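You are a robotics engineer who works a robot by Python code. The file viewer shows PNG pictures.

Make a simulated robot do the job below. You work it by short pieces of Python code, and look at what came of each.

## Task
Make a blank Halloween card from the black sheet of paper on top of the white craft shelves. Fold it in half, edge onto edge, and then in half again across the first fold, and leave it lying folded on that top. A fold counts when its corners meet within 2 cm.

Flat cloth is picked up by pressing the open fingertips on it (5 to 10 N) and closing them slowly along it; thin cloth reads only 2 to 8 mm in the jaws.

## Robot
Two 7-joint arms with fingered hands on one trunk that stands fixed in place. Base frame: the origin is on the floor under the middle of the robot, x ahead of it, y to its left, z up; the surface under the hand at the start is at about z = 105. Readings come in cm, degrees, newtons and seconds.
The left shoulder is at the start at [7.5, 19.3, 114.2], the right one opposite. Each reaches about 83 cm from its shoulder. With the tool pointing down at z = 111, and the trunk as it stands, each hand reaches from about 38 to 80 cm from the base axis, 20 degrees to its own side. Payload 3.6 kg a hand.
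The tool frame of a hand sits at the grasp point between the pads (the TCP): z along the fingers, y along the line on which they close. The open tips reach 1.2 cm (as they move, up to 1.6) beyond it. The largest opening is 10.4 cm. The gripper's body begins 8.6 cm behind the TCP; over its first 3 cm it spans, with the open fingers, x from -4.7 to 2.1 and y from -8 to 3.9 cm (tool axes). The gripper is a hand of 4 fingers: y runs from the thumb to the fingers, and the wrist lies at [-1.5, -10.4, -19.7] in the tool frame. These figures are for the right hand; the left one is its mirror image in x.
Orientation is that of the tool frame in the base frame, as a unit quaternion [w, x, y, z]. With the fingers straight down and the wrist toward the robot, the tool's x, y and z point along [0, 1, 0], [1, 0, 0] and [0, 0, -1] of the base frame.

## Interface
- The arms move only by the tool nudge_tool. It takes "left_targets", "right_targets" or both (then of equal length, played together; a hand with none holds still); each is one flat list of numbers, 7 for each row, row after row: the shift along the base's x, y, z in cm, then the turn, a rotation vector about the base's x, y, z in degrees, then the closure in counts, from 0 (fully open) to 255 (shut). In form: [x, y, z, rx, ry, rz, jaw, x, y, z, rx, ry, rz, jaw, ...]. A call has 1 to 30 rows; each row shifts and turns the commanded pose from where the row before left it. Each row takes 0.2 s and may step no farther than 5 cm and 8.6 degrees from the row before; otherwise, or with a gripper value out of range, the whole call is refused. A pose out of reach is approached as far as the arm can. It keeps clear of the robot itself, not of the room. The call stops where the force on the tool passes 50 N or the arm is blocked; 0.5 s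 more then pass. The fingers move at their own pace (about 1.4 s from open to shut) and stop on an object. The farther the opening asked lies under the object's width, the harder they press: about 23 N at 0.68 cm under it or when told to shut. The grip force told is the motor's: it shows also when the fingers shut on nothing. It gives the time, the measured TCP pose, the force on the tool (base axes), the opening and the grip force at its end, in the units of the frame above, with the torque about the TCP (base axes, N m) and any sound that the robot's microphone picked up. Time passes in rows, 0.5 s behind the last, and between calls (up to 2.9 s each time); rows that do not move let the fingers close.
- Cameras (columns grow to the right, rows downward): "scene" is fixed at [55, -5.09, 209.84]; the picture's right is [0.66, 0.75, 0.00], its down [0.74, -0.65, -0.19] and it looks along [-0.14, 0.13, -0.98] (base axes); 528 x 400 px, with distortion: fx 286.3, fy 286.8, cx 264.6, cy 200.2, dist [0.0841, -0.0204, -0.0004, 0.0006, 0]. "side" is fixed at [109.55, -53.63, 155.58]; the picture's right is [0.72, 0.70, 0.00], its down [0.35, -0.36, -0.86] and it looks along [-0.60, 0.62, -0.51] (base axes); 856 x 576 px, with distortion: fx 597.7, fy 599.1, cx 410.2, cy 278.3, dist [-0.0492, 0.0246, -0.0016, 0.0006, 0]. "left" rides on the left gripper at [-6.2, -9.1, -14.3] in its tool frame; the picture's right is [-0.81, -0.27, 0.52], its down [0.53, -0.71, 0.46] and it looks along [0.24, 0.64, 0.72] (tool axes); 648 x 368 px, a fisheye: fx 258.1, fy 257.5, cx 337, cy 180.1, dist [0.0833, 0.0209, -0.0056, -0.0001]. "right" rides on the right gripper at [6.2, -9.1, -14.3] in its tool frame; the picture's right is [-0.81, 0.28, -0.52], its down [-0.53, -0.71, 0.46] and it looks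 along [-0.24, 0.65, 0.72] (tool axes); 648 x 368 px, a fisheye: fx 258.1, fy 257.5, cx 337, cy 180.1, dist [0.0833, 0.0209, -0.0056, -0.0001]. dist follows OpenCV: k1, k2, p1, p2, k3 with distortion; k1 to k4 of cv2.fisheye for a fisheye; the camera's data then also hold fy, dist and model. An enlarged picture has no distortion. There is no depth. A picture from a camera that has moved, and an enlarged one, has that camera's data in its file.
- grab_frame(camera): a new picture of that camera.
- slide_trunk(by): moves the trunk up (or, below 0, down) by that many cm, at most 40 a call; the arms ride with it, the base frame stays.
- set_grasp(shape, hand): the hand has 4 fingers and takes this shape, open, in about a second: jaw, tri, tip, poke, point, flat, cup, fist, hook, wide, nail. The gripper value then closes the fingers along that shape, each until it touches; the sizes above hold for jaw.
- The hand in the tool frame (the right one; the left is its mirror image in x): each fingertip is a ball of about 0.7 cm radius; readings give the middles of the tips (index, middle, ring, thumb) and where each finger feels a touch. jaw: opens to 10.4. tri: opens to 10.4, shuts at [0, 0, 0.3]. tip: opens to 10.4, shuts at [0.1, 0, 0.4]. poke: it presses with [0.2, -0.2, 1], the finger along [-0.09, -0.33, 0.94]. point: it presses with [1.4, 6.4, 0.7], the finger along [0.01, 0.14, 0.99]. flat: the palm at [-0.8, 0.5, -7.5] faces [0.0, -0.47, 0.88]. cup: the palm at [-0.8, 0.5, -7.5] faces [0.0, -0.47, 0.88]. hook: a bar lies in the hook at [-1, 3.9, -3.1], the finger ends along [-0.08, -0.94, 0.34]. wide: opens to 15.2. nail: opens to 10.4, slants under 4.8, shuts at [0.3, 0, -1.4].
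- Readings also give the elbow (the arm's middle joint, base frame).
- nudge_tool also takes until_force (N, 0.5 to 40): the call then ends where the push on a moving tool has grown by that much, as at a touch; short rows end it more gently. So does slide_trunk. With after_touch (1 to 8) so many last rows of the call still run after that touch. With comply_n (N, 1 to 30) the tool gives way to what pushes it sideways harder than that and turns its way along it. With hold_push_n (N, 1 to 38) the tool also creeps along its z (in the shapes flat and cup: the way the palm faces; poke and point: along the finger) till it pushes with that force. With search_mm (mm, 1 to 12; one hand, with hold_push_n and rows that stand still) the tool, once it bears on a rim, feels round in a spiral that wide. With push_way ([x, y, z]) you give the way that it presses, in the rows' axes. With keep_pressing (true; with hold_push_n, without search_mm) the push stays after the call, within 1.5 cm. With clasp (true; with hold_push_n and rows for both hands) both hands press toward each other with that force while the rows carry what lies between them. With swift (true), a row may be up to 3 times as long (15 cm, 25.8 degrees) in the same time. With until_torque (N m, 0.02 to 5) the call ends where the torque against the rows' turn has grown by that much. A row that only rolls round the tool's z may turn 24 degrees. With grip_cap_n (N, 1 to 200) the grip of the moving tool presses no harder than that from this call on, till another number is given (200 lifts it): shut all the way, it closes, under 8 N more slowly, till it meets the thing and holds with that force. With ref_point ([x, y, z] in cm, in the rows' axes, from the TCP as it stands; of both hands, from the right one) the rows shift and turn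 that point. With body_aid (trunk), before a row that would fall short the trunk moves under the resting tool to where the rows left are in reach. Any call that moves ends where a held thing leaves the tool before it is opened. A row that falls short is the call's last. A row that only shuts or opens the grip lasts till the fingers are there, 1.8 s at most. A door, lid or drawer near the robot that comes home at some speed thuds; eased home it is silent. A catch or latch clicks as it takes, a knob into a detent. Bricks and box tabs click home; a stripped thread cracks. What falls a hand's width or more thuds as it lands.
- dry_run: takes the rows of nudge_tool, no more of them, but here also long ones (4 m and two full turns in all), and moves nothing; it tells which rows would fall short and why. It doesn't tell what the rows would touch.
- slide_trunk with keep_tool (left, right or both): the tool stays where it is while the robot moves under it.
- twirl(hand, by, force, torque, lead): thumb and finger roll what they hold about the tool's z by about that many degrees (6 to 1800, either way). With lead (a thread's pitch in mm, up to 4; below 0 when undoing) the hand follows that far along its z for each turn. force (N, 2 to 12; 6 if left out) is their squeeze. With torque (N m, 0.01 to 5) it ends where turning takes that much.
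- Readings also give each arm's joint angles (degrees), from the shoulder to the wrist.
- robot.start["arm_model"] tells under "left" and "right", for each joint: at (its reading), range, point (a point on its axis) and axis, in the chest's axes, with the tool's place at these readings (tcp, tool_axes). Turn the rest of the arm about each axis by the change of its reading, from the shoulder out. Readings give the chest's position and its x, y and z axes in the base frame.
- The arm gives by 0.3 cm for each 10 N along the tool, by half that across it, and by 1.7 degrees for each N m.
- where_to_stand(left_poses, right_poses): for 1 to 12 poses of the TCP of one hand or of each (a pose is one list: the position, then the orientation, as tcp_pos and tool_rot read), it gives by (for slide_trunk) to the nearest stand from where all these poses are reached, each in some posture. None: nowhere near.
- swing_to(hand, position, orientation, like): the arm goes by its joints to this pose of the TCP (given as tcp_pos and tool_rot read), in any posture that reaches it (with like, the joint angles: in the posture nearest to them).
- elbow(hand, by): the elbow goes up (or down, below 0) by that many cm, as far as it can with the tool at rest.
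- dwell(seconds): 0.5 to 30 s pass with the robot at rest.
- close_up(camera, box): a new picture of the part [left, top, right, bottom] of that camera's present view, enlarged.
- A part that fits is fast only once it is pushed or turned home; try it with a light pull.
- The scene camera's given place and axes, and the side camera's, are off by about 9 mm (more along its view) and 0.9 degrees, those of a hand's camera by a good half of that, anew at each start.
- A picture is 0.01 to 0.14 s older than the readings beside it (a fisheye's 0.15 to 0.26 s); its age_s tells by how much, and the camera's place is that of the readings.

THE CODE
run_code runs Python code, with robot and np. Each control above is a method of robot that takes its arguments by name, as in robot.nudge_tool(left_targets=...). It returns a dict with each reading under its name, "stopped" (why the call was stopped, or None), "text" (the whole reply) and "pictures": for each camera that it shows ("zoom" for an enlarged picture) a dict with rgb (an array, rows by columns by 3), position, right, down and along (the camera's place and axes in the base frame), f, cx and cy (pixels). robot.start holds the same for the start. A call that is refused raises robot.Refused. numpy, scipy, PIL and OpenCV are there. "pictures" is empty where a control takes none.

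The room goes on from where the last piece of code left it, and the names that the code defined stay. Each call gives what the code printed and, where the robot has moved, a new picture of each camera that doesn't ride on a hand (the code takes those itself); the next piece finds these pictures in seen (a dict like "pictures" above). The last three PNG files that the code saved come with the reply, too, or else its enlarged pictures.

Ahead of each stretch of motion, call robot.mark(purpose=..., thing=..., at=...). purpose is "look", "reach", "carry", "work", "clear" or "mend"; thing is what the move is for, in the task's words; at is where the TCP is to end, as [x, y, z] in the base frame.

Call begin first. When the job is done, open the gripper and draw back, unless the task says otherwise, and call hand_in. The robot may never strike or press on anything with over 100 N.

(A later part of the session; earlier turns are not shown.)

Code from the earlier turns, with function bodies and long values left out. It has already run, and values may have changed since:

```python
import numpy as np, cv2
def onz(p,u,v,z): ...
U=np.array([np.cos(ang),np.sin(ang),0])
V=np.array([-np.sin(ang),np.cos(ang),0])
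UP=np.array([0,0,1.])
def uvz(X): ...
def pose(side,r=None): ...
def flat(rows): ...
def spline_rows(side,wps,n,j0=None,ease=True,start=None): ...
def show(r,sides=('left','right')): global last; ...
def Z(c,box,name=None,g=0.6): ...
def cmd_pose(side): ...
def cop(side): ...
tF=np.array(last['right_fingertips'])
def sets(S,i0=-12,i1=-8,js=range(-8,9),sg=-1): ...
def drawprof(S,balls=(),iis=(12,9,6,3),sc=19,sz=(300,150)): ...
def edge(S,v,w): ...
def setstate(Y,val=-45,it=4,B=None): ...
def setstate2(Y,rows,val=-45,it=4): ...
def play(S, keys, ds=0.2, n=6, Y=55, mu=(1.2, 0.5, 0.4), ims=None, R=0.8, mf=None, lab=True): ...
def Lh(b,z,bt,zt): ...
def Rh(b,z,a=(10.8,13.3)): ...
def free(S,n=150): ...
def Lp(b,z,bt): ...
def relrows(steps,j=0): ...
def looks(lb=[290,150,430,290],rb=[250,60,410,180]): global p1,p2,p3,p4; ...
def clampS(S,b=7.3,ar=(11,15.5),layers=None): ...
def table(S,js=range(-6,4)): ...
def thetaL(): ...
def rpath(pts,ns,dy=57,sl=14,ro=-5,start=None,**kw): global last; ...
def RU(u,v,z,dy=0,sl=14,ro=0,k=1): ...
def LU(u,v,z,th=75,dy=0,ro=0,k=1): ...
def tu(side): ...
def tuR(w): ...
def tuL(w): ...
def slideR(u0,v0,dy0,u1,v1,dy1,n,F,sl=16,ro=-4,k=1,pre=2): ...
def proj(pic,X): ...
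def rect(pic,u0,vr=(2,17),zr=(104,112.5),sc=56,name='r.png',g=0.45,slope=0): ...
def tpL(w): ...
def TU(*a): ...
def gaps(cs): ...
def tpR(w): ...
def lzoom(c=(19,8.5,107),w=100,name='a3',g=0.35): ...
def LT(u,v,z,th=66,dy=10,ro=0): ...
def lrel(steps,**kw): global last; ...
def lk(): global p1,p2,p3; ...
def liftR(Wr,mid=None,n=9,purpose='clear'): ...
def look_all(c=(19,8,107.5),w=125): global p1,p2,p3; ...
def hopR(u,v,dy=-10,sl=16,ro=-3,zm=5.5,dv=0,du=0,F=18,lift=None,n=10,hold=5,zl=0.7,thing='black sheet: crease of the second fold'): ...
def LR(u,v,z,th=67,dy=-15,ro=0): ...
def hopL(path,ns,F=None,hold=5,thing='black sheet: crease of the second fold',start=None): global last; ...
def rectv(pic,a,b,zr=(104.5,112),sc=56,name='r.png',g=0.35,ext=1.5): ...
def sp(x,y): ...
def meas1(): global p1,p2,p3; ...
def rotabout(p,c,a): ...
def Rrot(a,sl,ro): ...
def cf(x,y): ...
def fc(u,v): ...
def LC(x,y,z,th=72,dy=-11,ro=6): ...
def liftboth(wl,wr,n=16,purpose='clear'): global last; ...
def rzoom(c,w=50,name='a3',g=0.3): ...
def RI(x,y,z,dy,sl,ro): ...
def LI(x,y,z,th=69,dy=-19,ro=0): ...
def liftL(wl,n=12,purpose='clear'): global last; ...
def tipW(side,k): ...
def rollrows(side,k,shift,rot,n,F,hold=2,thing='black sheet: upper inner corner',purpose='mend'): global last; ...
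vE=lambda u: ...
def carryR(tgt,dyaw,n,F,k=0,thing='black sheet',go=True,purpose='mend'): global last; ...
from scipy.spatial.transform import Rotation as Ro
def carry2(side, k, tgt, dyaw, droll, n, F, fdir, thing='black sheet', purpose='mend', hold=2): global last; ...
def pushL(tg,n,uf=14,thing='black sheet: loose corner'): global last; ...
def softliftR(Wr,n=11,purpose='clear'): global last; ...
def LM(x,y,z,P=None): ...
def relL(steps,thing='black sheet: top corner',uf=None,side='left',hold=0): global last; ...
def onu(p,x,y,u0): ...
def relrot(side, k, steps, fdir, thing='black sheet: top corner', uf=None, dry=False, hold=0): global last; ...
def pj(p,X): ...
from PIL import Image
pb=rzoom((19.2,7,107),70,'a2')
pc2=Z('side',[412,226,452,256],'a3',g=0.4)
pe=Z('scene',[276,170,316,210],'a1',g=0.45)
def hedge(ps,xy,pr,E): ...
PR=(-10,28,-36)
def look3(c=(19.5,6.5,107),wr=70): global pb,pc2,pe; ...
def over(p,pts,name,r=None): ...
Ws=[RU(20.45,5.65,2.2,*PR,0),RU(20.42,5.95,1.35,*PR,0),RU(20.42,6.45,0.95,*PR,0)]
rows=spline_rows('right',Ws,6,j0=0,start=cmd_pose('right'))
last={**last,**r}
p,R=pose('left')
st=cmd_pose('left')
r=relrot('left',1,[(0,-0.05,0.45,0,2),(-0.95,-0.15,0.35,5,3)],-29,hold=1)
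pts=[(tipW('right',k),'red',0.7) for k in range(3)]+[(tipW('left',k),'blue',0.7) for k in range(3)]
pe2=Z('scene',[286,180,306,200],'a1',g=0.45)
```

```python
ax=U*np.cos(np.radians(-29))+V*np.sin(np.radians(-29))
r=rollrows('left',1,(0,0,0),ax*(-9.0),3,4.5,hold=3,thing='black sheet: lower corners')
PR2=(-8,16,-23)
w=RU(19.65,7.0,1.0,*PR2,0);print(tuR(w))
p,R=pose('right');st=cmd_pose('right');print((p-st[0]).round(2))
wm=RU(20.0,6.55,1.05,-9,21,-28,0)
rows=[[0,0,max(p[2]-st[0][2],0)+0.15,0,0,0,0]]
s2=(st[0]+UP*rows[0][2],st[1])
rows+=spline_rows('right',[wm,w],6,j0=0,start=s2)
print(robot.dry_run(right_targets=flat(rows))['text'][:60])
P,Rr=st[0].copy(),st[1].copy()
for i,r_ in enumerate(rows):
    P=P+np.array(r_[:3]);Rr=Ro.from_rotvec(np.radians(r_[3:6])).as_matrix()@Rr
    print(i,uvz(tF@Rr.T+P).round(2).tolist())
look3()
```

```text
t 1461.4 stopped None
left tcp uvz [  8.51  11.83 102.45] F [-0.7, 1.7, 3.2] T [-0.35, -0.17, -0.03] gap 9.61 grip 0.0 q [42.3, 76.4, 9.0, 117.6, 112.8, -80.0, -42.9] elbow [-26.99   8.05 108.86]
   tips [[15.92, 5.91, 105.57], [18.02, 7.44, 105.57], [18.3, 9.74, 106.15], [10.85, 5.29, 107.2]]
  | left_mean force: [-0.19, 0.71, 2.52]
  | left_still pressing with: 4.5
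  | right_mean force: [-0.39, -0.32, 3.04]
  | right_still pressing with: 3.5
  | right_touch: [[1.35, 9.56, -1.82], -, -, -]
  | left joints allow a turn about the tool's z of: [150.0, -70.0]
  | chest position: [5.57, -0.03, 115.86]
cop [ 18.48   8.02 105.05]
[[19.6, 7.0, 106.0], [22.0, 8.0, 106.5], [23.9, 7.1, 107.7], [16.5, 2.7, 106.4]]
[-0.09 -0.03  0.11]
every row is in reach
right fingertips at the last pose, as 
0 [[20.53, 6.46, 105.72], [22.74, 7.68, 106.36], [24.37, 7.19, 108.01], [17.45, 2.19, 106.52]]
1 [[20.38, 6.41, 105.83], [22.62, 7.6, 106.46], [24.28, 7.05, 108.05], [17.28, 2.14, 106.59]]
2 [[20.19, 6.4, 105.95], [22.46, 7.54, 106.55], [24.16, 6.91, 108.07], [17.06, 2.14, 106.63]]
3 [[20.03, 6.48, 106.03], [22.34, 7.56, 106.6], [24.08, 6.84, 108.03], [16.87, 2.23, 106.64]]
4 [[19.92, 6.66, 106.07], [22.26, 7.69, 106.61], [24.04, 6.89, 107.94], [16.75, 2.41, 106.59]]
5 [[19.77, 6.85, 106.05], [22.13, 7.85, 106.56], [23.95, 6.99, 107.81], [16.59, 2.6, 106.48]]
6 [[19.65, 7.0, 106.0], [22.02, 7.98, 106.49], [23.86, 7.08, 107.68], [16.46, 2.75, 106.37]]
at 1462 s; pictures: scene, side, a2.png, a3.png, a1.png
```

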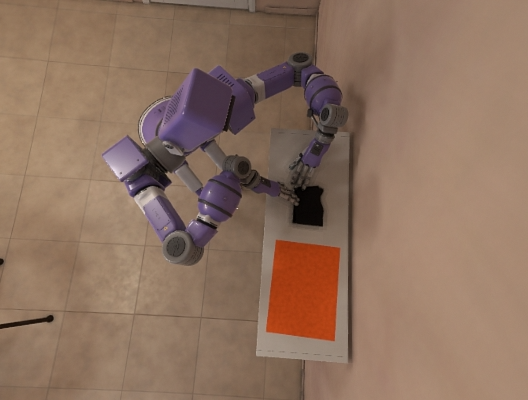

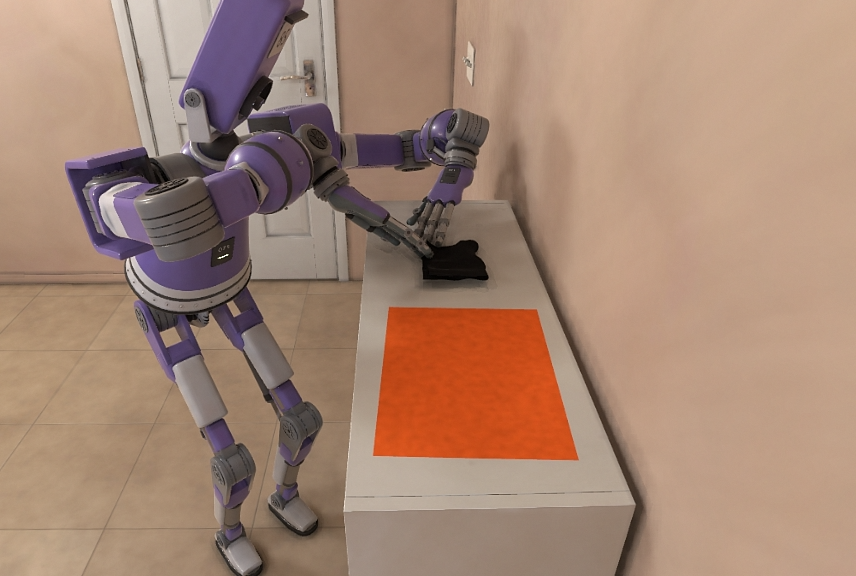

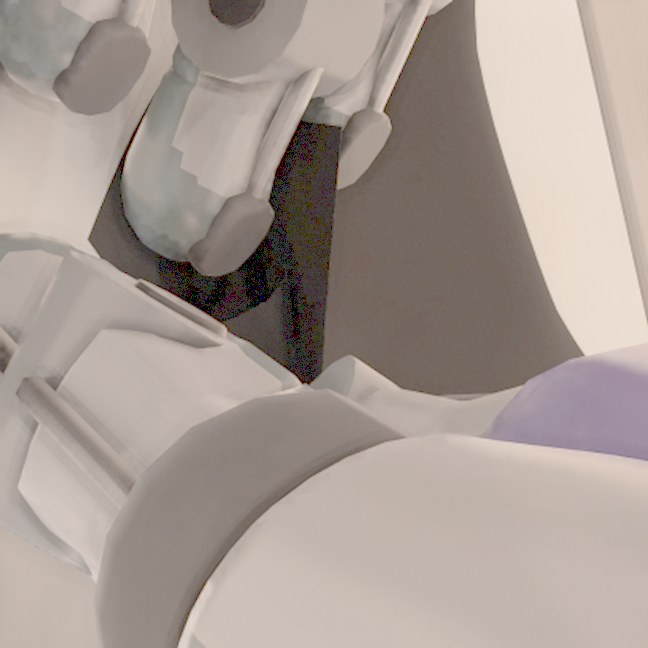

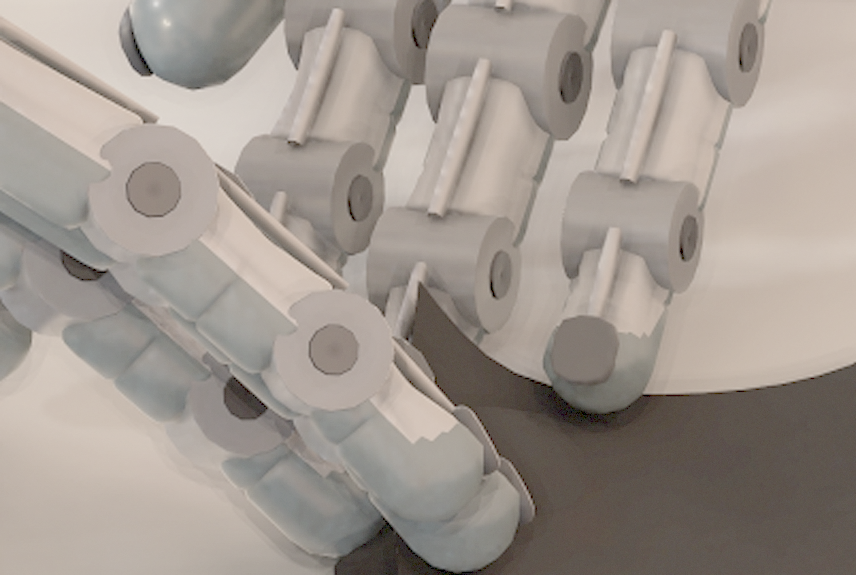

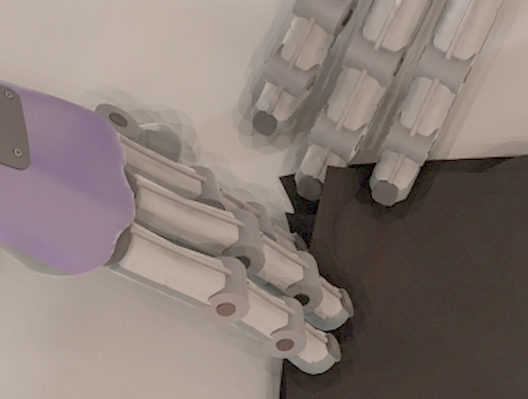

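```python
w=RU(19.75,7.35,1.0,*PR2,0)
p,R=pose('right');st=cmd_pose('right')
wm=RU(20.05,6.7,1.05,-9,21,-28,0)
rows=[[0,0,max(p[2]-st[0][2],0)+0.2,0,0,0,0]]
s2=(st[0]+UP*rows[0][2],st[1])
rows+=spline_rows('right',[wm,w],6,j0=0,start=s2)
t=robot.dry_run(right_targets=flat(rows))['text'][:21];print(t)
if t.startswith('every'):
    robot.mark(purpose='mend',thing='black sheet: top corner',at=w[0].round(1).tolist())
    r=robot.nudge_tool(right_targets=flat(rows),until_force=6);last={**last,**r};print(r['stopped'],r['right_contact_force'],tu('right'))
look3()
```

```text
every row is in reach
None [0.6, -0.4, 0.3] [[19.7, 7.4, 106.2], [22.0, 8.4, 106.7], [23.9, 7.4, 107.8], [16.5, 3.1, 106.5]]
at 1464 s; pictures: scene, side, a2.png, a3.png, a1.png
```

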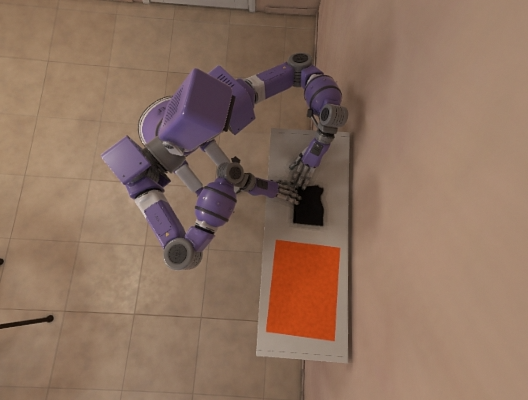

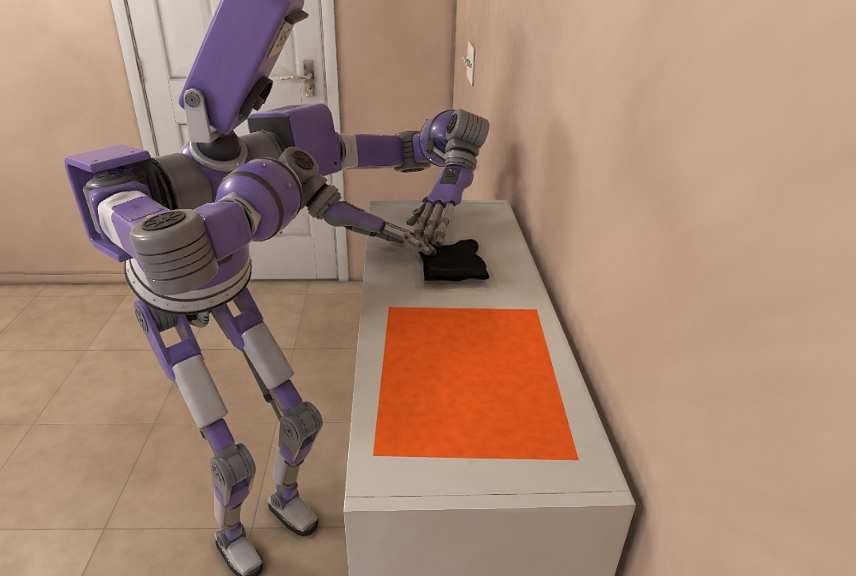

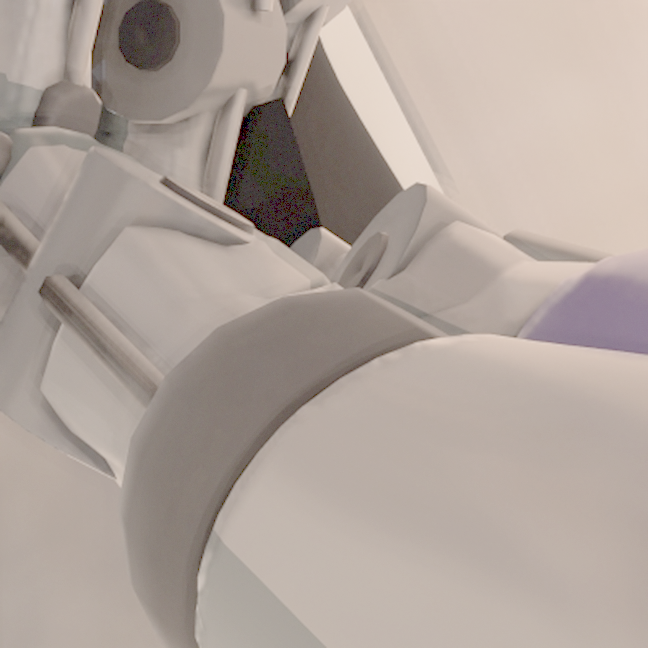

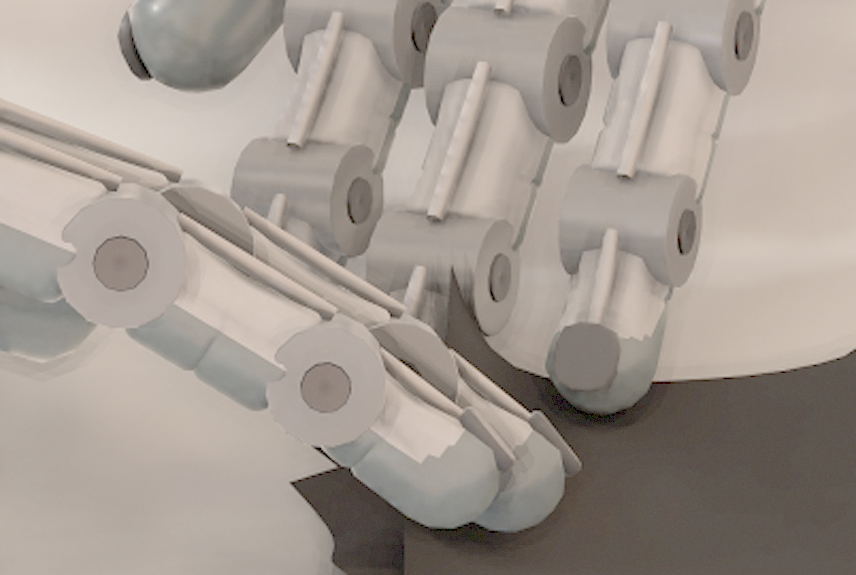

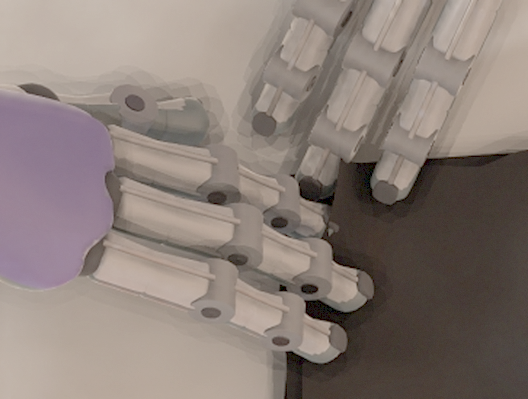

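```python
robot.mark(purpose='mend',thing='black sheet: top corner',at=(pose('right')[0]-UP*0.4).round(1).tolist())
r=robot.nudge_tool(right_targets=[0]*7*7,hold_push_n=4,push_way=[0,0,-1],keep_pressing=True);show(r,('right',))
p,R=pose('left');st=cmd_pose('left');dz=(p-st[0])[2];print(dz)
r=relrot('left',1,[(0,0,max(dz,0)+0.25,4,1),(-0.15,-0.05,0.6,11,3),(-1.1,-0.1,0.25,0,3)],-29,hold=1)
look3()
```

```text
t 1465.6 stopped None
right tcp uvz [ 22.07  -1.66 102.18] F [0.1, 0.1, 2.9] T [0.2, -0.09, 0.04] gap 0.02 grip 0.1 q [125.2, 14.2, -85.7, 130.3, 46.5, -89.7, 60.2] elbow [ 42.62 -28.46 118.14]
   tips [[19.43, 7.36, 105.77], [21.76, 8.36, 106.13], [23.73, 7.4, 107.31], [16.35, 3.16, 105.95]]
  | left_mean force: [0.58, -0.69, 4.6]
  | left_still pressing with: 4.5
  | left_touch: [-, [1.02, 10.47, -1.37], -, -]
  | right_mean force: [-0.48, -0.34, 1.97]
  | right_still pressing with: 4
  | right_touch: [-, -, -, [4.71, 5.95, -3.97]]
  | right joints allow a turn about the tool's z of: [110.0, -220.0]
  | chest position: [5.59, -0.02, 115.86]
0.35079549373662644
end tips [[14.6, 5.9, 106.7], [16.7, 7.4, 107.0], [16.8, 9.5, 108.1], [9.4, 5.0, 107.3]]
None FL [0.3, 0.4, 0.2] FR [-0.5, 0.7, 3.8] [[14.73, 5.94, 106.16], [16.62, 7.3, 106.66], [16.77, 9.69, 107.38]]
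at 1468 s; pictures: scene, side, a2.png, a3.png, a1.png
```

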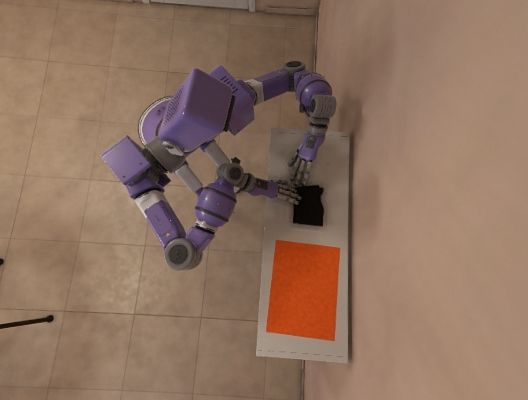

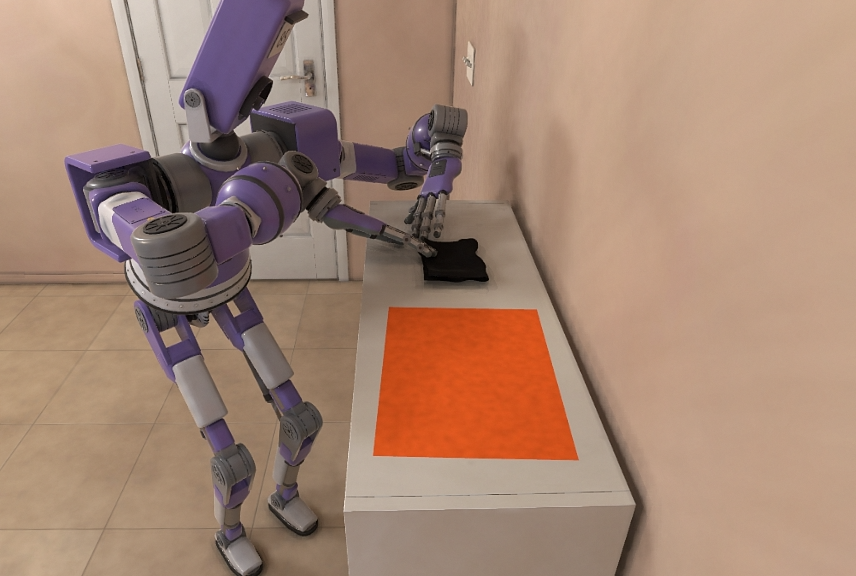

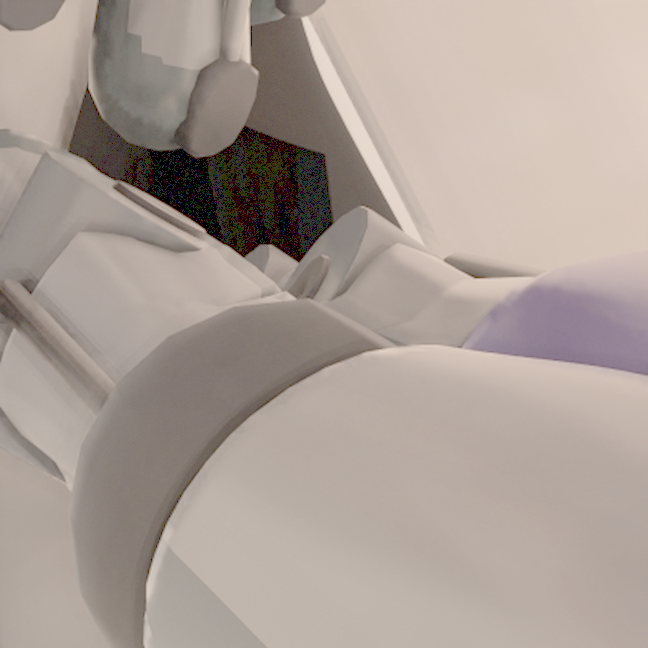

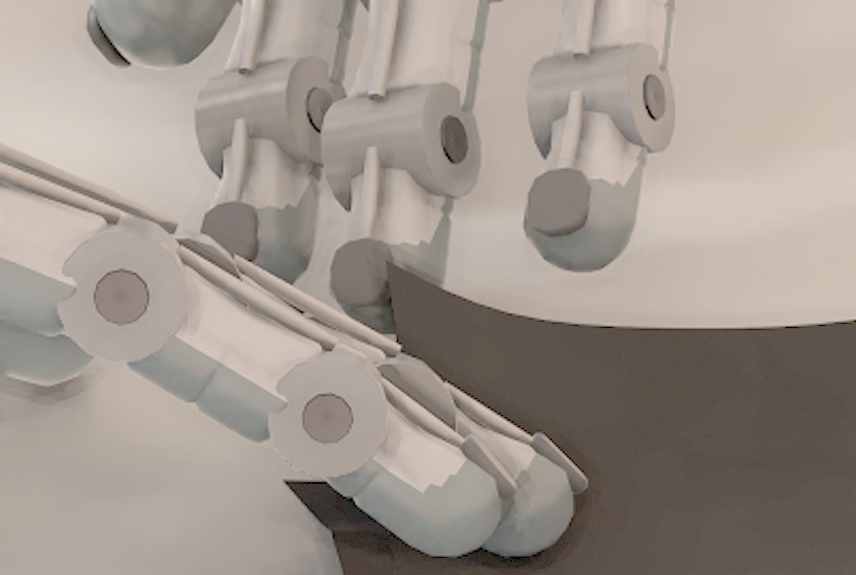

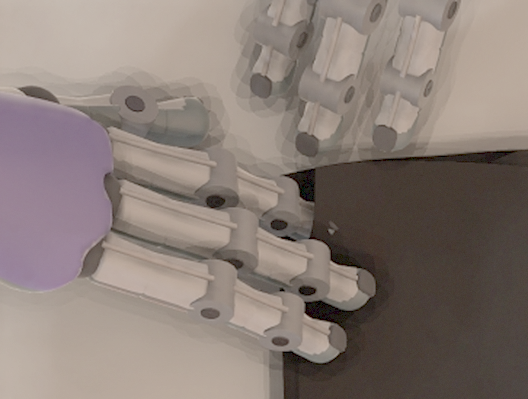

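```python
print('D',TU((pb,325,153),(pc2,387,260),(pe,315,170)))
edgeS=np.array([(387,260),(440,287),(490,309),(560,323),(650,328),(750,328),(856,320)],float)
for xy in [(335,166),(360,162),(400,159),(450,161)]:
    print('left edge',xy,hedge(pe,xy,pc2,edgeS))
edgeF=np.array([(387,260),(394,305),(399,350),(400,400)],float)
edgeR=np.array([(325,153),(329,190),(333,225),(340,290)],float)
for xy in [(315,185),(314,200),(314,220)]:
    print('front edge',xy,hedge(pe,xy,pb,edgeR),hedge(pe,xy,pc2,edgeF))
print('nail tip',uvz(onz(pe,332,228,106.3)))
print([uvz(tipW('right',k)).round(2).tolist() for k in range(4)],uvz(cop('right')))
print('A',uvz(onz(pc2,283,480,105.6)))
pe2=Z('scene',[286,180,306,200],'a1',g=0.45)
pts=[(tipW('right',k),'red',0.7) for k in range(3)]+[(tipW('left',k),'blue',0.7) for k in range(3)]
over(pe2,pts,'a1')
```

```text
D (array([ 18.25,   7.05, 107.69]), array([0.14, 0.1 , 0.06]))
left edge (335, 166) (array([ 18.02,   7.77, 107.06]), np.float64(0.3))
left edge (360, 162) (array([ 17.74,   8.64, 106.56]), np.float64(0.0))
left edge (400, 159) (array([ 17.53,  10.  , 106.24]), np.float64(0.6))
left edge (450, 161) (array([ 17.54,  11.65, 106.18]), np.float64(0.4))
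front edge (315, 185) (array([ 18.78,   7.07, 107.56]), np.float64(1.1)) (array([ 18.56,   7.17, 106.6 ]), np.float64(1.5))
front edge (314, 200) (array([ 19.24,   7.06, 107.38]), np.float64(0.5)) (array([ 19.11,   7.12, 106.8 ]), np.float64(1.0))
front edge (314, 220) (array([ 19.87,   7.08, 107.2 ]), np.float64(49.0)) (array([ 19.86,   7.08, 107.18]), np.float64(4.0))
nail tip [ 19.93   7.77 106.3 ]
[[19.56, 7.4, 105.73], [21.76, 8.53, 106.35], [23.72, 7.39, 107.38], [16.33, 3.17, 105.98]] [ 19.19   7.9  105.05]
A [ 20.11   5.62 105.6 ]
at 1468 s; pictures: a1.png
```

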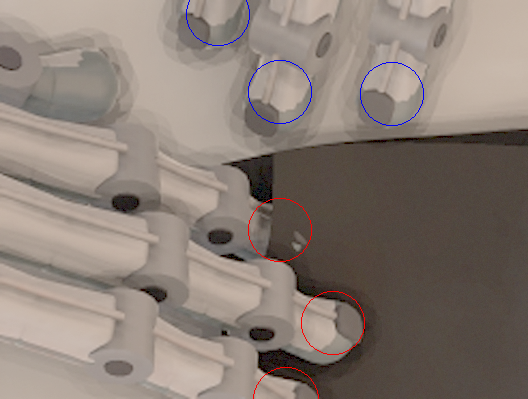

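```python
PM=(81,-29,-12)
print(tuL(LU(17.95,7.55,1.05,*PM,1)),tuL(cmd_pose('left')))
Ws=[LU(16.6,7.6,3.3,81,-29,-17,1),LU(17.6,7.75,4.0,*PM,1),LU(18.35,7.75,3.4,*PM,1),LU(18.2,7.68,2.7,*PM,1),LU(18.0,7.6,2.25,*PM,1)]
ok=hopL(Ws,[3,2,2,2,2],thing='black sheet: top corner')
look3()
```

```text
[[15.9, 6.0, 106.2], [18.0, 7.6, 106.0], [18.1, 9.7, 106.8], [10.8, 5.3, 107.6]] [[14.6, 6.0, 106.3], [16.7, 7.5, 106.7], [16.7, 9.5, 107.8], [9.4, 5.0, 107.1]]
None [-0.4, -0.6, -0.6] [[16.0, 6.0, 107.1], [17.9, 7.4, 107.2], [18.1, 9.9, 107.6], [11.0, 5.3, 108.7]]
at 1471 s; pictures: scene, side, a2.png, a3.png, a1.png
```

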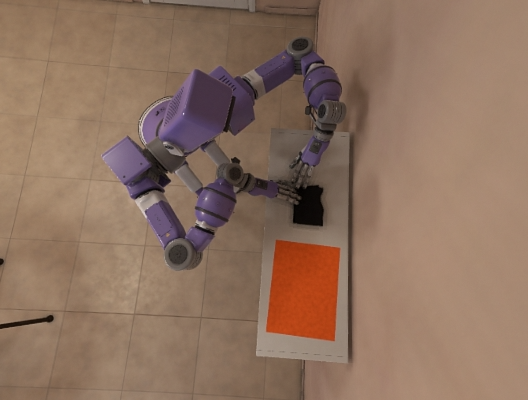

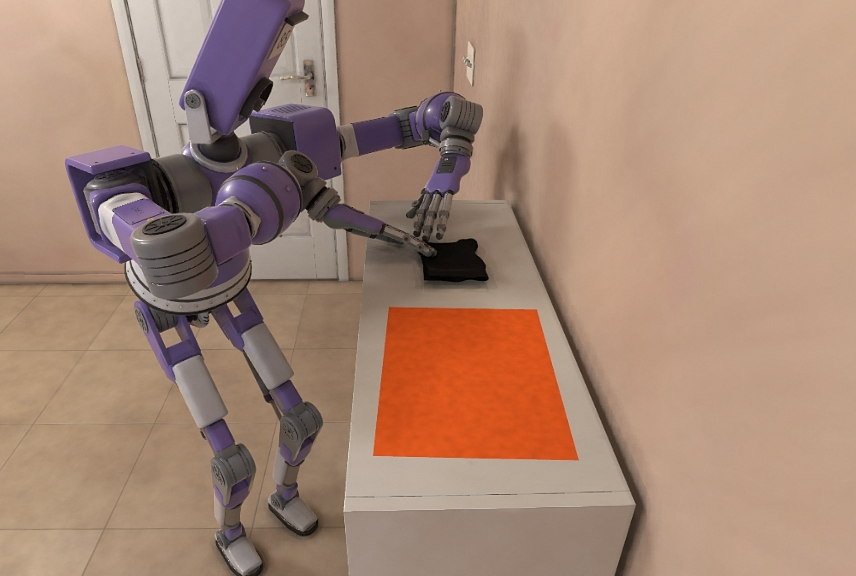

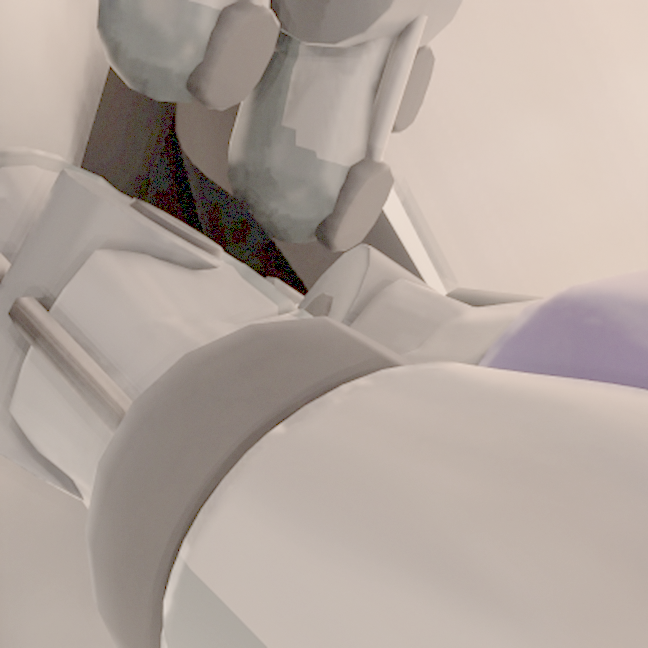

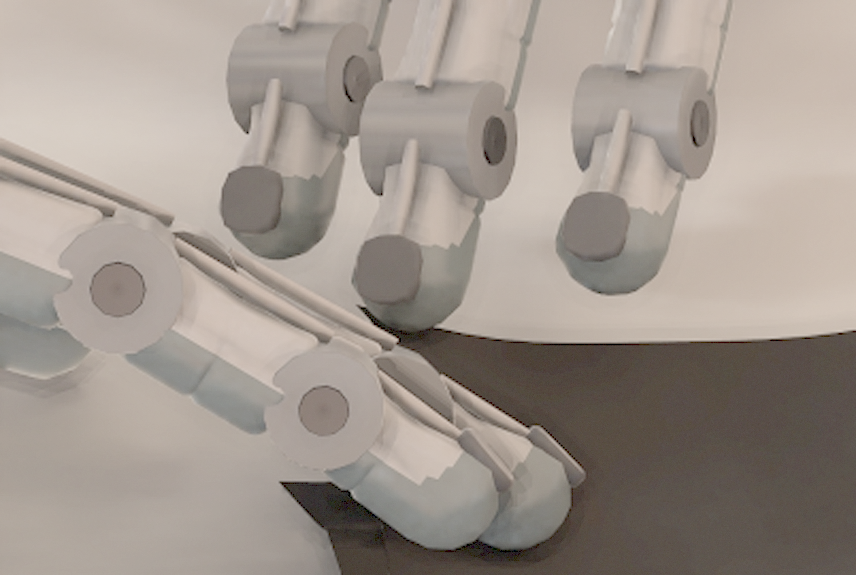

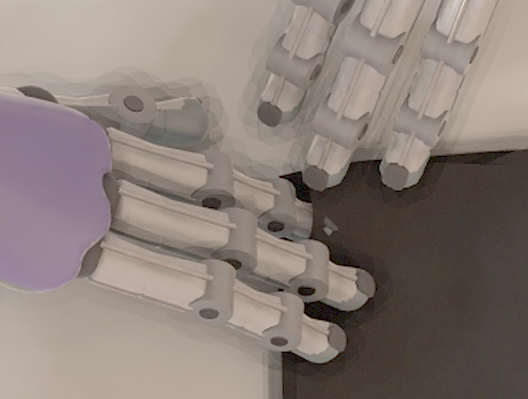

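```python
r=relL([(0.03,-0.05,-0.45,2),(0.05,-0.05,-0.4,2)],uf=4,hold=1)
look3()
pe2=Z('scene',[286,180,306,200],'a1',g=0.45)
```

```text
None FL [-0.2, 1.2, 1.3] FR [0.2, -1.1, 4.1] [[16.1615246314446, 5.879692276634795, 106.39898979405977], [18.1862495334169, 7.344926964430862, 106.6129439503934], [18.28504148238875, 9.746532721547483, 106.86420066811979]]
at 1473 s; pictures: scene, side, a2.png, a3.png, a1.png
```

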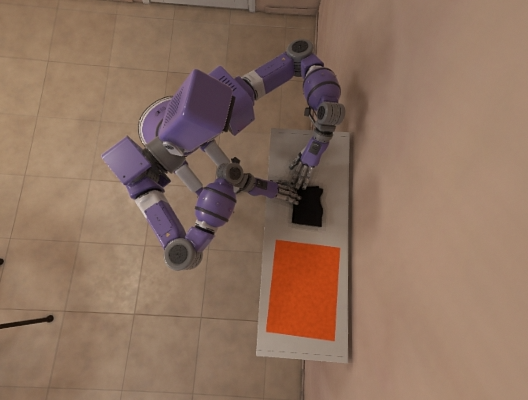

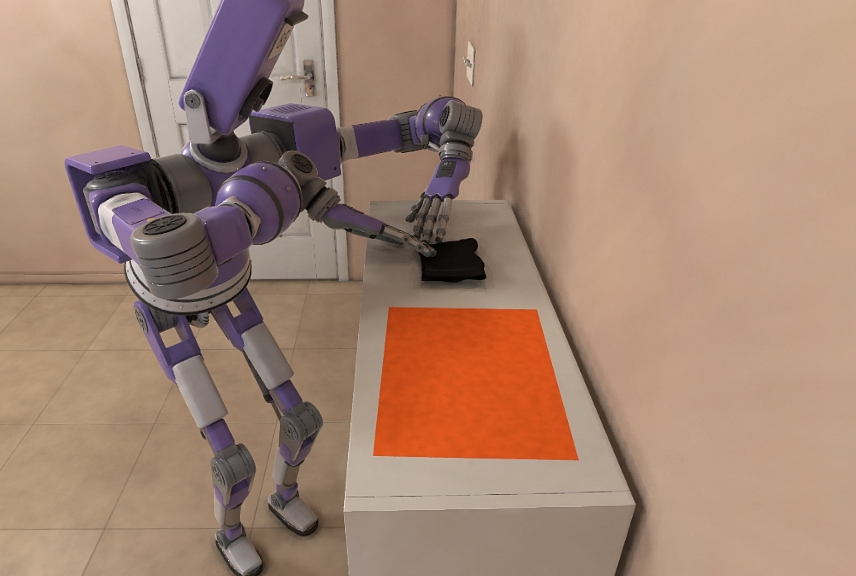

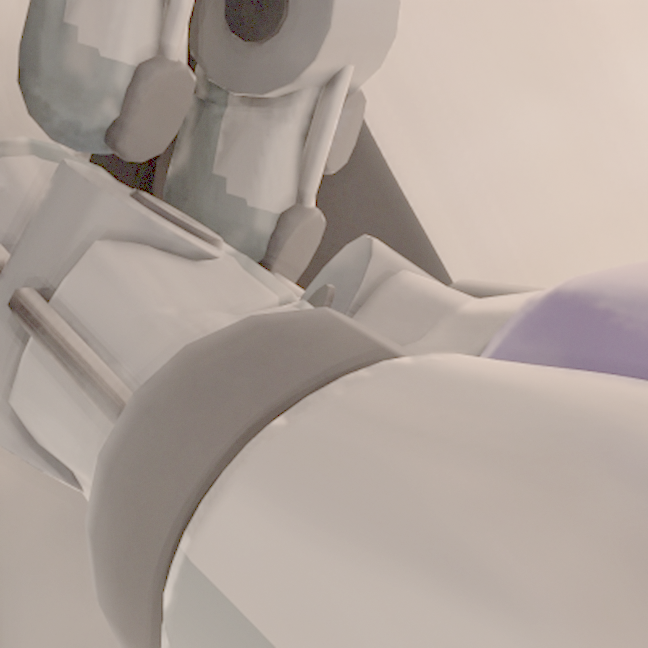

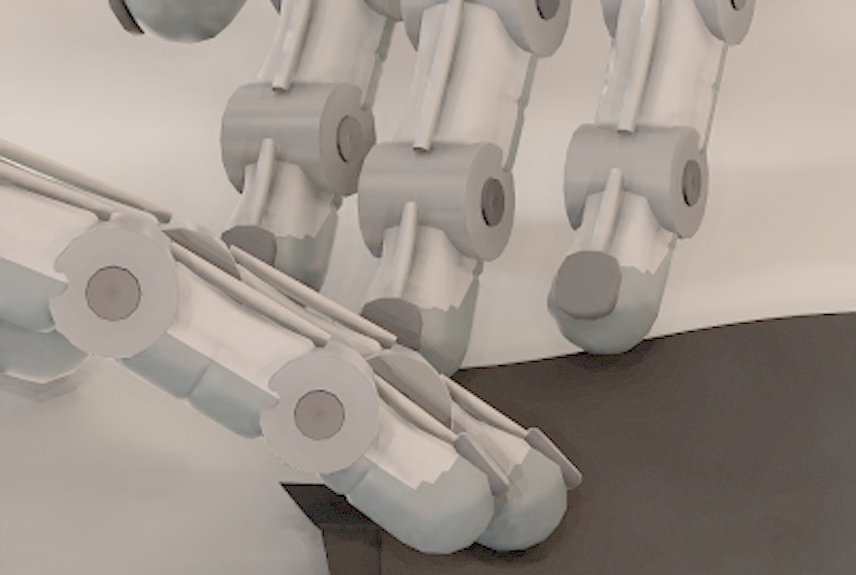

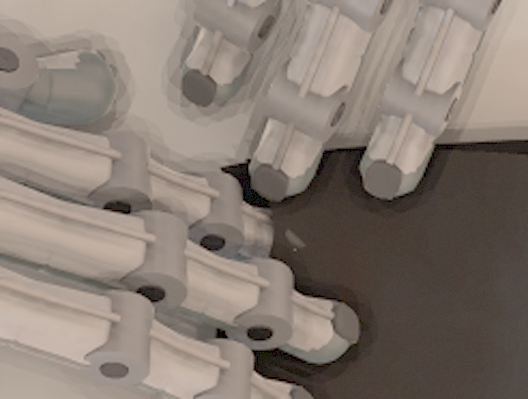

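```python
r=relL([(-0.08,0,-0.35,2)],uf=3,hold=1)
def avg(cam,box,name,n=6,gain=2.2,gm=0.45):
    ims=[]
    for i in range(n):
        q=Z(cam,box,name,g=1.0);ims.append(q['rgb'].astype(float))
    m=np.mean(ims,axis=0)/255
    Image.fromarray((np.clip(m*gain,0,1)**gm*255).astype('uint8')).save(name+'.png');return q
pe2=avg('scene',[286,180,306,200],'a1')
r=relL([(-0.35,0,0.2,1),(-0.9,0,0.55,2),(-0.3,0,0.3,1)],hold=1)
pb=rzoom((19.0,7,106.5),60,'a2');pc2=Z('side',[402,222,452,256],'a3',g=0.4)
```

```text
None FL [0.3, 1.5, 1.6] FR [-1.1, -2.4, 4.7] [[15.950054142268662, 5.850238515242318, 106.2005442625968], [18.06844185303236, 7.382702232421326, 106.31407162676621], [18.05678487262173, 9.695242386784795, 106.74929817612214]]
None FL [0.6, 0.2, 0.8] FR [0.2, -0.5, 1.9] [[14.460430475643566, 5.819085446347782, 107.03986498388905], [16.57086153379194, 7.426576911862871, 107.10430051057185], [16.59338545272529, 9.650956576105887, 107.57909286769022]]
at 1476 s; pictures: scene, side, a1.png, a2.png, a3.png
```

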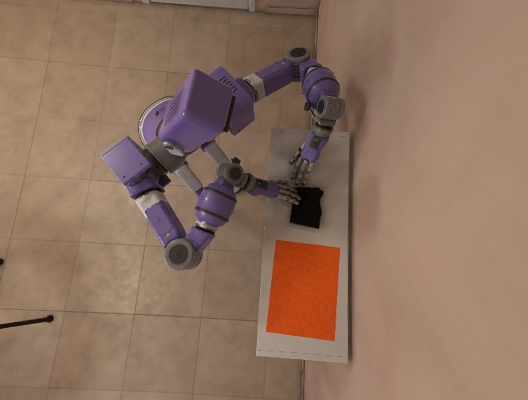

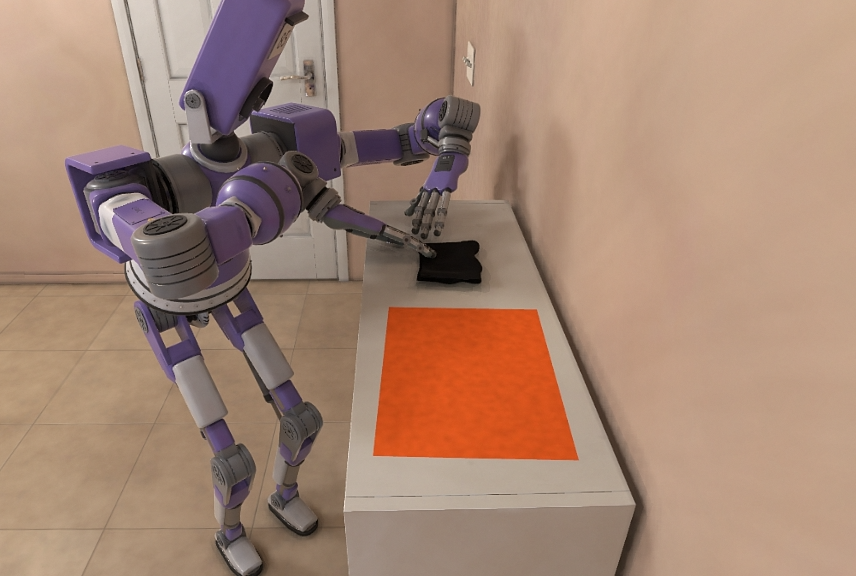

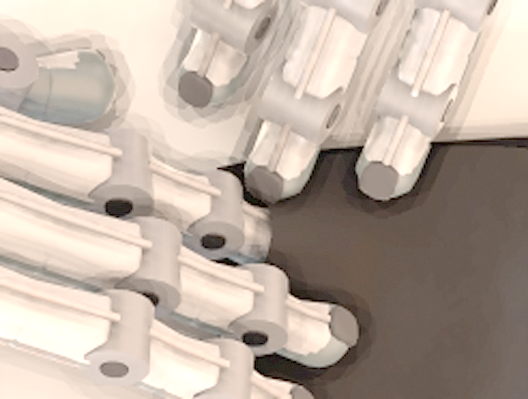

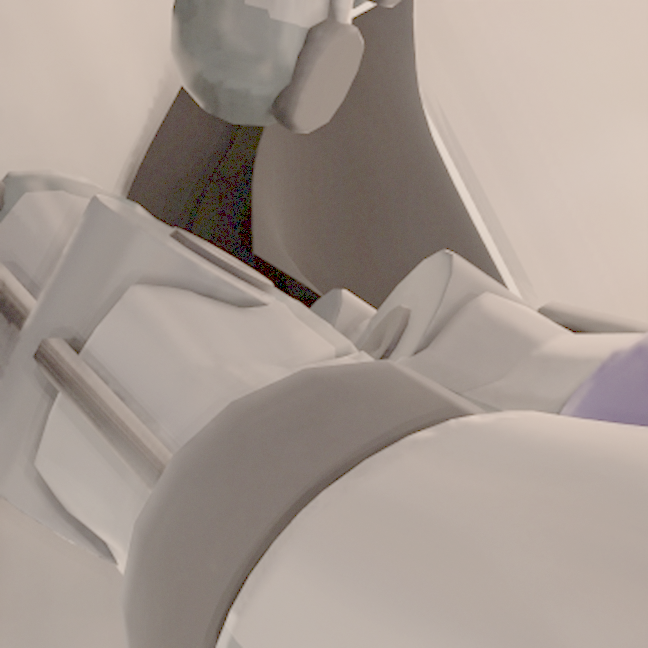

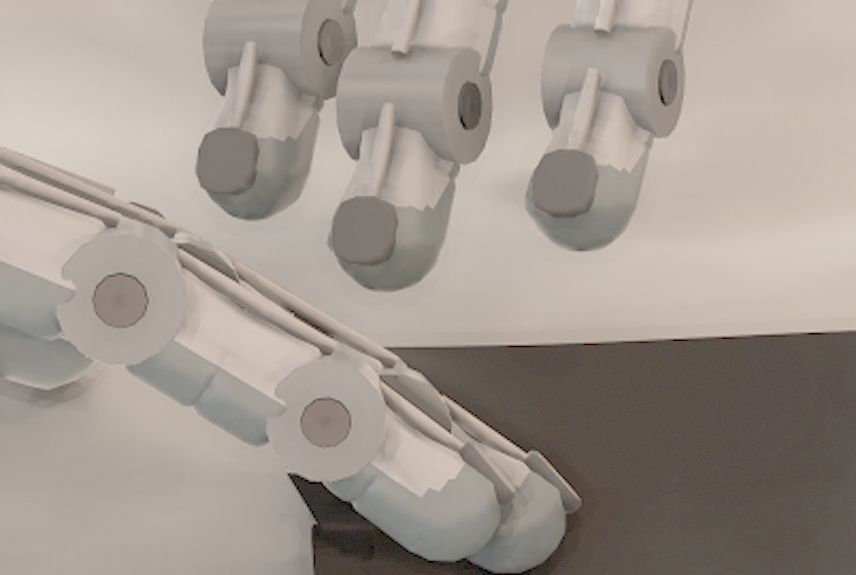

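```python
pe2=avg('scene',[286,180,306,200],'a1',gain=2.0)
pb2=avg('right',[int(v) for v in (0,0,648,368)],'tmp',n=1) if False else None
for z in (105.8,106.1,106.4,106.7): print(z,uvz(onz(pb,253,252,z)).round(2),pj(pe2,onz(pb,253,252,z)),pj(pc2,onz(pb,253,252,z)))
for z in (106.4,106.7,107): print(z,uvz(onz(pb,321,297,z)).round(2),pj(pe2,onz(pb,321,297,z)))
print([onu(pc2,*xy,17.9) for xy in [(372,347),(500,345),(700,339)]])
print(tu('right'))
```

```text
105.8 [ 18.82   9.5  105.8 ] [374. 199.] [591. 408.]
106.1 [ 18.43   8.23 106.1 ] [319. 178.] [486. 374.]
106.4 [ 18.03   6.97 106.4 ] [264. 156.] [380. 341.]
106.7 [ 17.64   5.71 106.7 ] [208. 135.] [275. 307.]
106.4 [ 19.12   8.35 106.4 ] [325. 206.]
106.7 [ 18.66   7.   106.7 ] [266. 181.]
107 [ 18.2    5.65 107.  ] [207. 156.]
[array([ 17.9 ,   6.88, 106.24]), array([ 17.9 ,   8.45, 106.22]), array([ 17.9 ,  10.92, 106.22])]
[[19.6, 7.4, 105.8], [21.9, 8.3, 106.1], [23.8, 7.3, 107.4], [16.4, 3.1, 106.0]]
at 1476 s; pictures: a1.png
```

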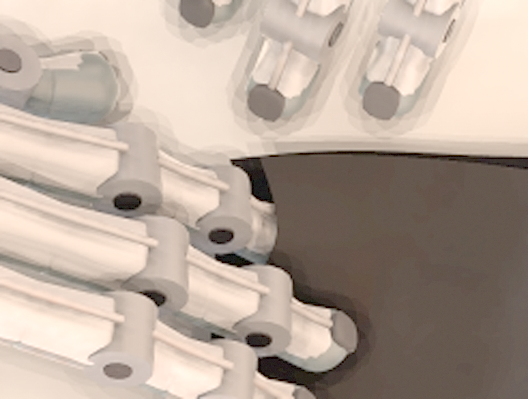

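```python
PP=(80,-20,-10)
w=LU(20.9,11.9,1.0,*PP,1);print(tuL(w),uvz(w[0]+w[1]@np.array([1.5,-10.4,-19.7])).round(1))
Ws=[LU(17.5,9.0,3.8,81,-26,-11,1),LU(20.6,11.6,3.6,*PP,1),w]
ok=hopL(Ws,[3,3,4],F=5,hold=5,thing='black sheet')
look3()
```

```text
[[19.1, 10.1, 106.1], [20.9, 11.9, 106.0], [20.7, 14.1, 106.7], [14.1, 8.6, 107.4]] [ -1.3  17.9 121.2]
None [-0.7, -0.6, 1.1] [[19.5, 10.1, 105.9], [21.2, 12.0, 106.1], [21.1, 14.1, 106.8], [14.5, 8.6, 107.3]]
t 1480.1 stopped None
left tcp uvz [ 11.29  15.06 102.33] F [-0.8, -0.1, 2.7] T [-0.25, -0.14, -0.05] gap 9.61 grip 0.1 q [25.4, 96.9, 9.5, 116.0, 121.9, -52.6, -47.4] elbow [-28.1    7.24 119.19]
   tips [[19.3, 10.14, 105.75], [21.3, 11.96, 105.79], [20.97, 14.3, 106.34], [14.36, 8.72, 106.93]]
  | left_mean force: [-0.38, 0.08, 2.25]
  | left_still pressing with: 5
  | right_mean force: [0.26, 0.23, 4.57]
  | right_still pressing with: 4
  | left joints allow a turn about the tool's z of: [160.0, 0.0]
  | chest position: [5.44, -0.08, 116.1]
cop [ 20.86  11.15 105.05]
at 1480 s; pictures: scene, side, a2.png, a3.png, a1.png
```

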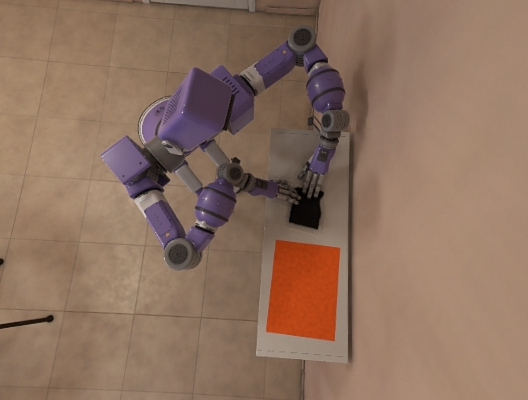

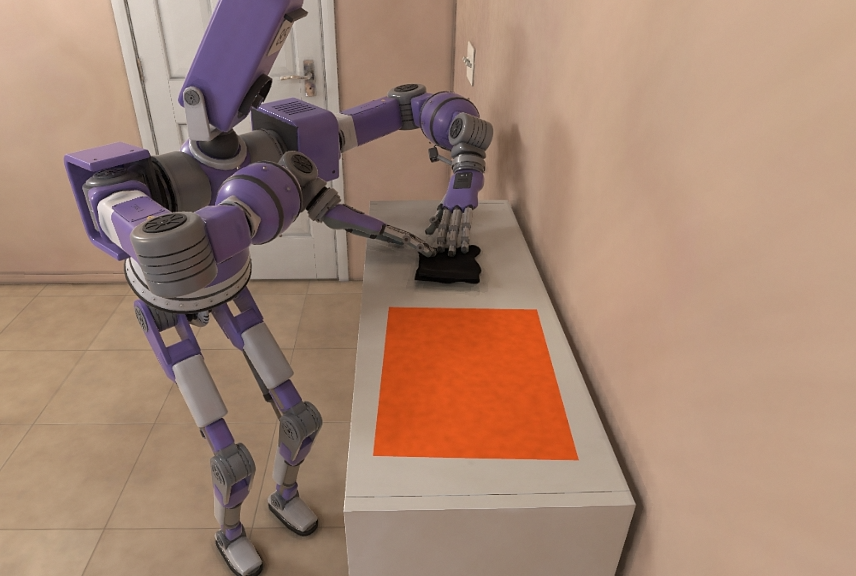

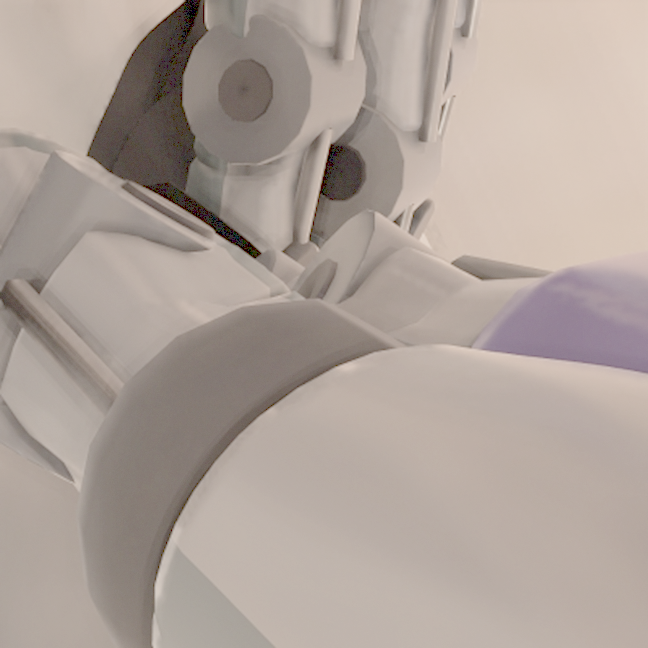

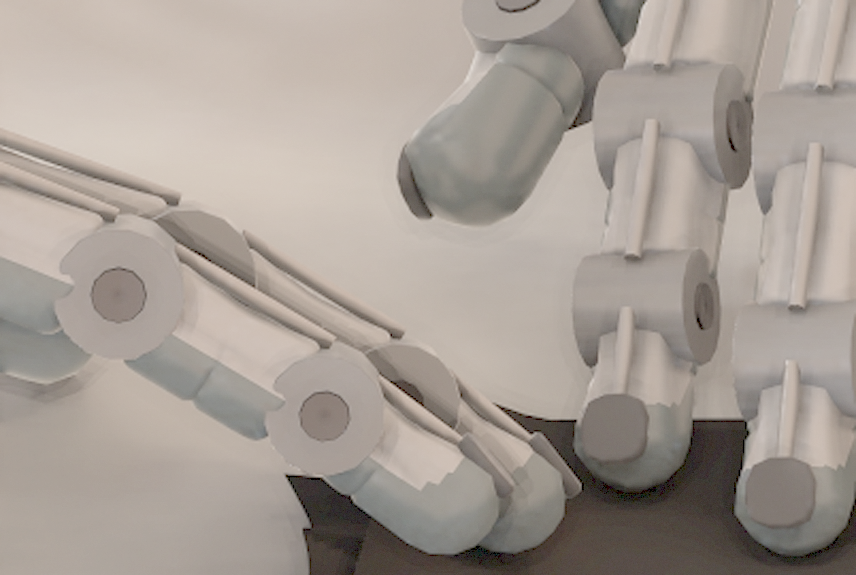

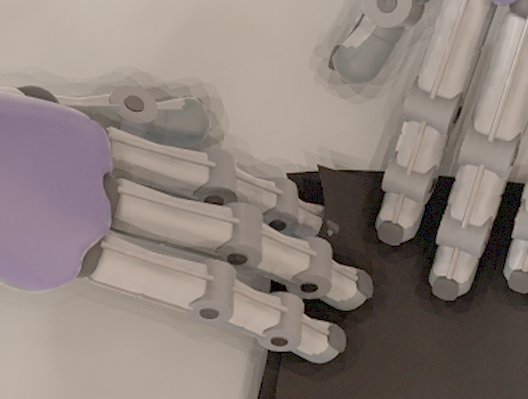

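```python
p,R=pose('right');st=cmd_pose('right');dz=max(p[2]-st[0][2],0);print(dz)
rows=[[0,0,dz+0.25,0,0,0,0]]+[list(-V*0.45+UP*0.12)+[0,0,0,0]]*2+[list(-V*0.6+UP*0.3+U*0.1)+[0,0,0,0]]*2
s2=(st[0]+np.sum([r_[:3] for r_ in rows],axis=0),st[1])
Wr=RU(29,0.5,9,0,16,-3)
rows+=spline_rows('right',[(s2[0]-V*1.5+UP*2.5+U*0.8,st[1],0),Wr],9,j0=0,start=s2)
t=robot.dry_run(right_targets=flat(rows))['text'][:21];print(t)
if t.startswith('every'):
    robot.mark(purpose='clear',thing='black sheet',at=Wr[0].round(1).tolist())
    r=robot.nudge_tool(right_targets=flat(rows));last={**last,**r};print(r['stopped'],r['right_contact_force'],tu('right'))
pb=rzoom((18.8,6.8,106),44,'a2');pe2=avg('scene',[286,180,306,200],'a1',gain=2.0);pc2=Z('side',[402,226,442,256],'a3',g=0.4)
```

```text
0.2726924192143656
every row is in reach
None [0.0, 0.1, 0.5] [[26.6, -0.5, 114.4], [28.8, 0.6, 114.1], [31.0, -0.3, 114.5], [23.7, -4.9, 115.5]]
at 1484 s; pictures: scene, side, a2.png, a1.png, a3.png
```

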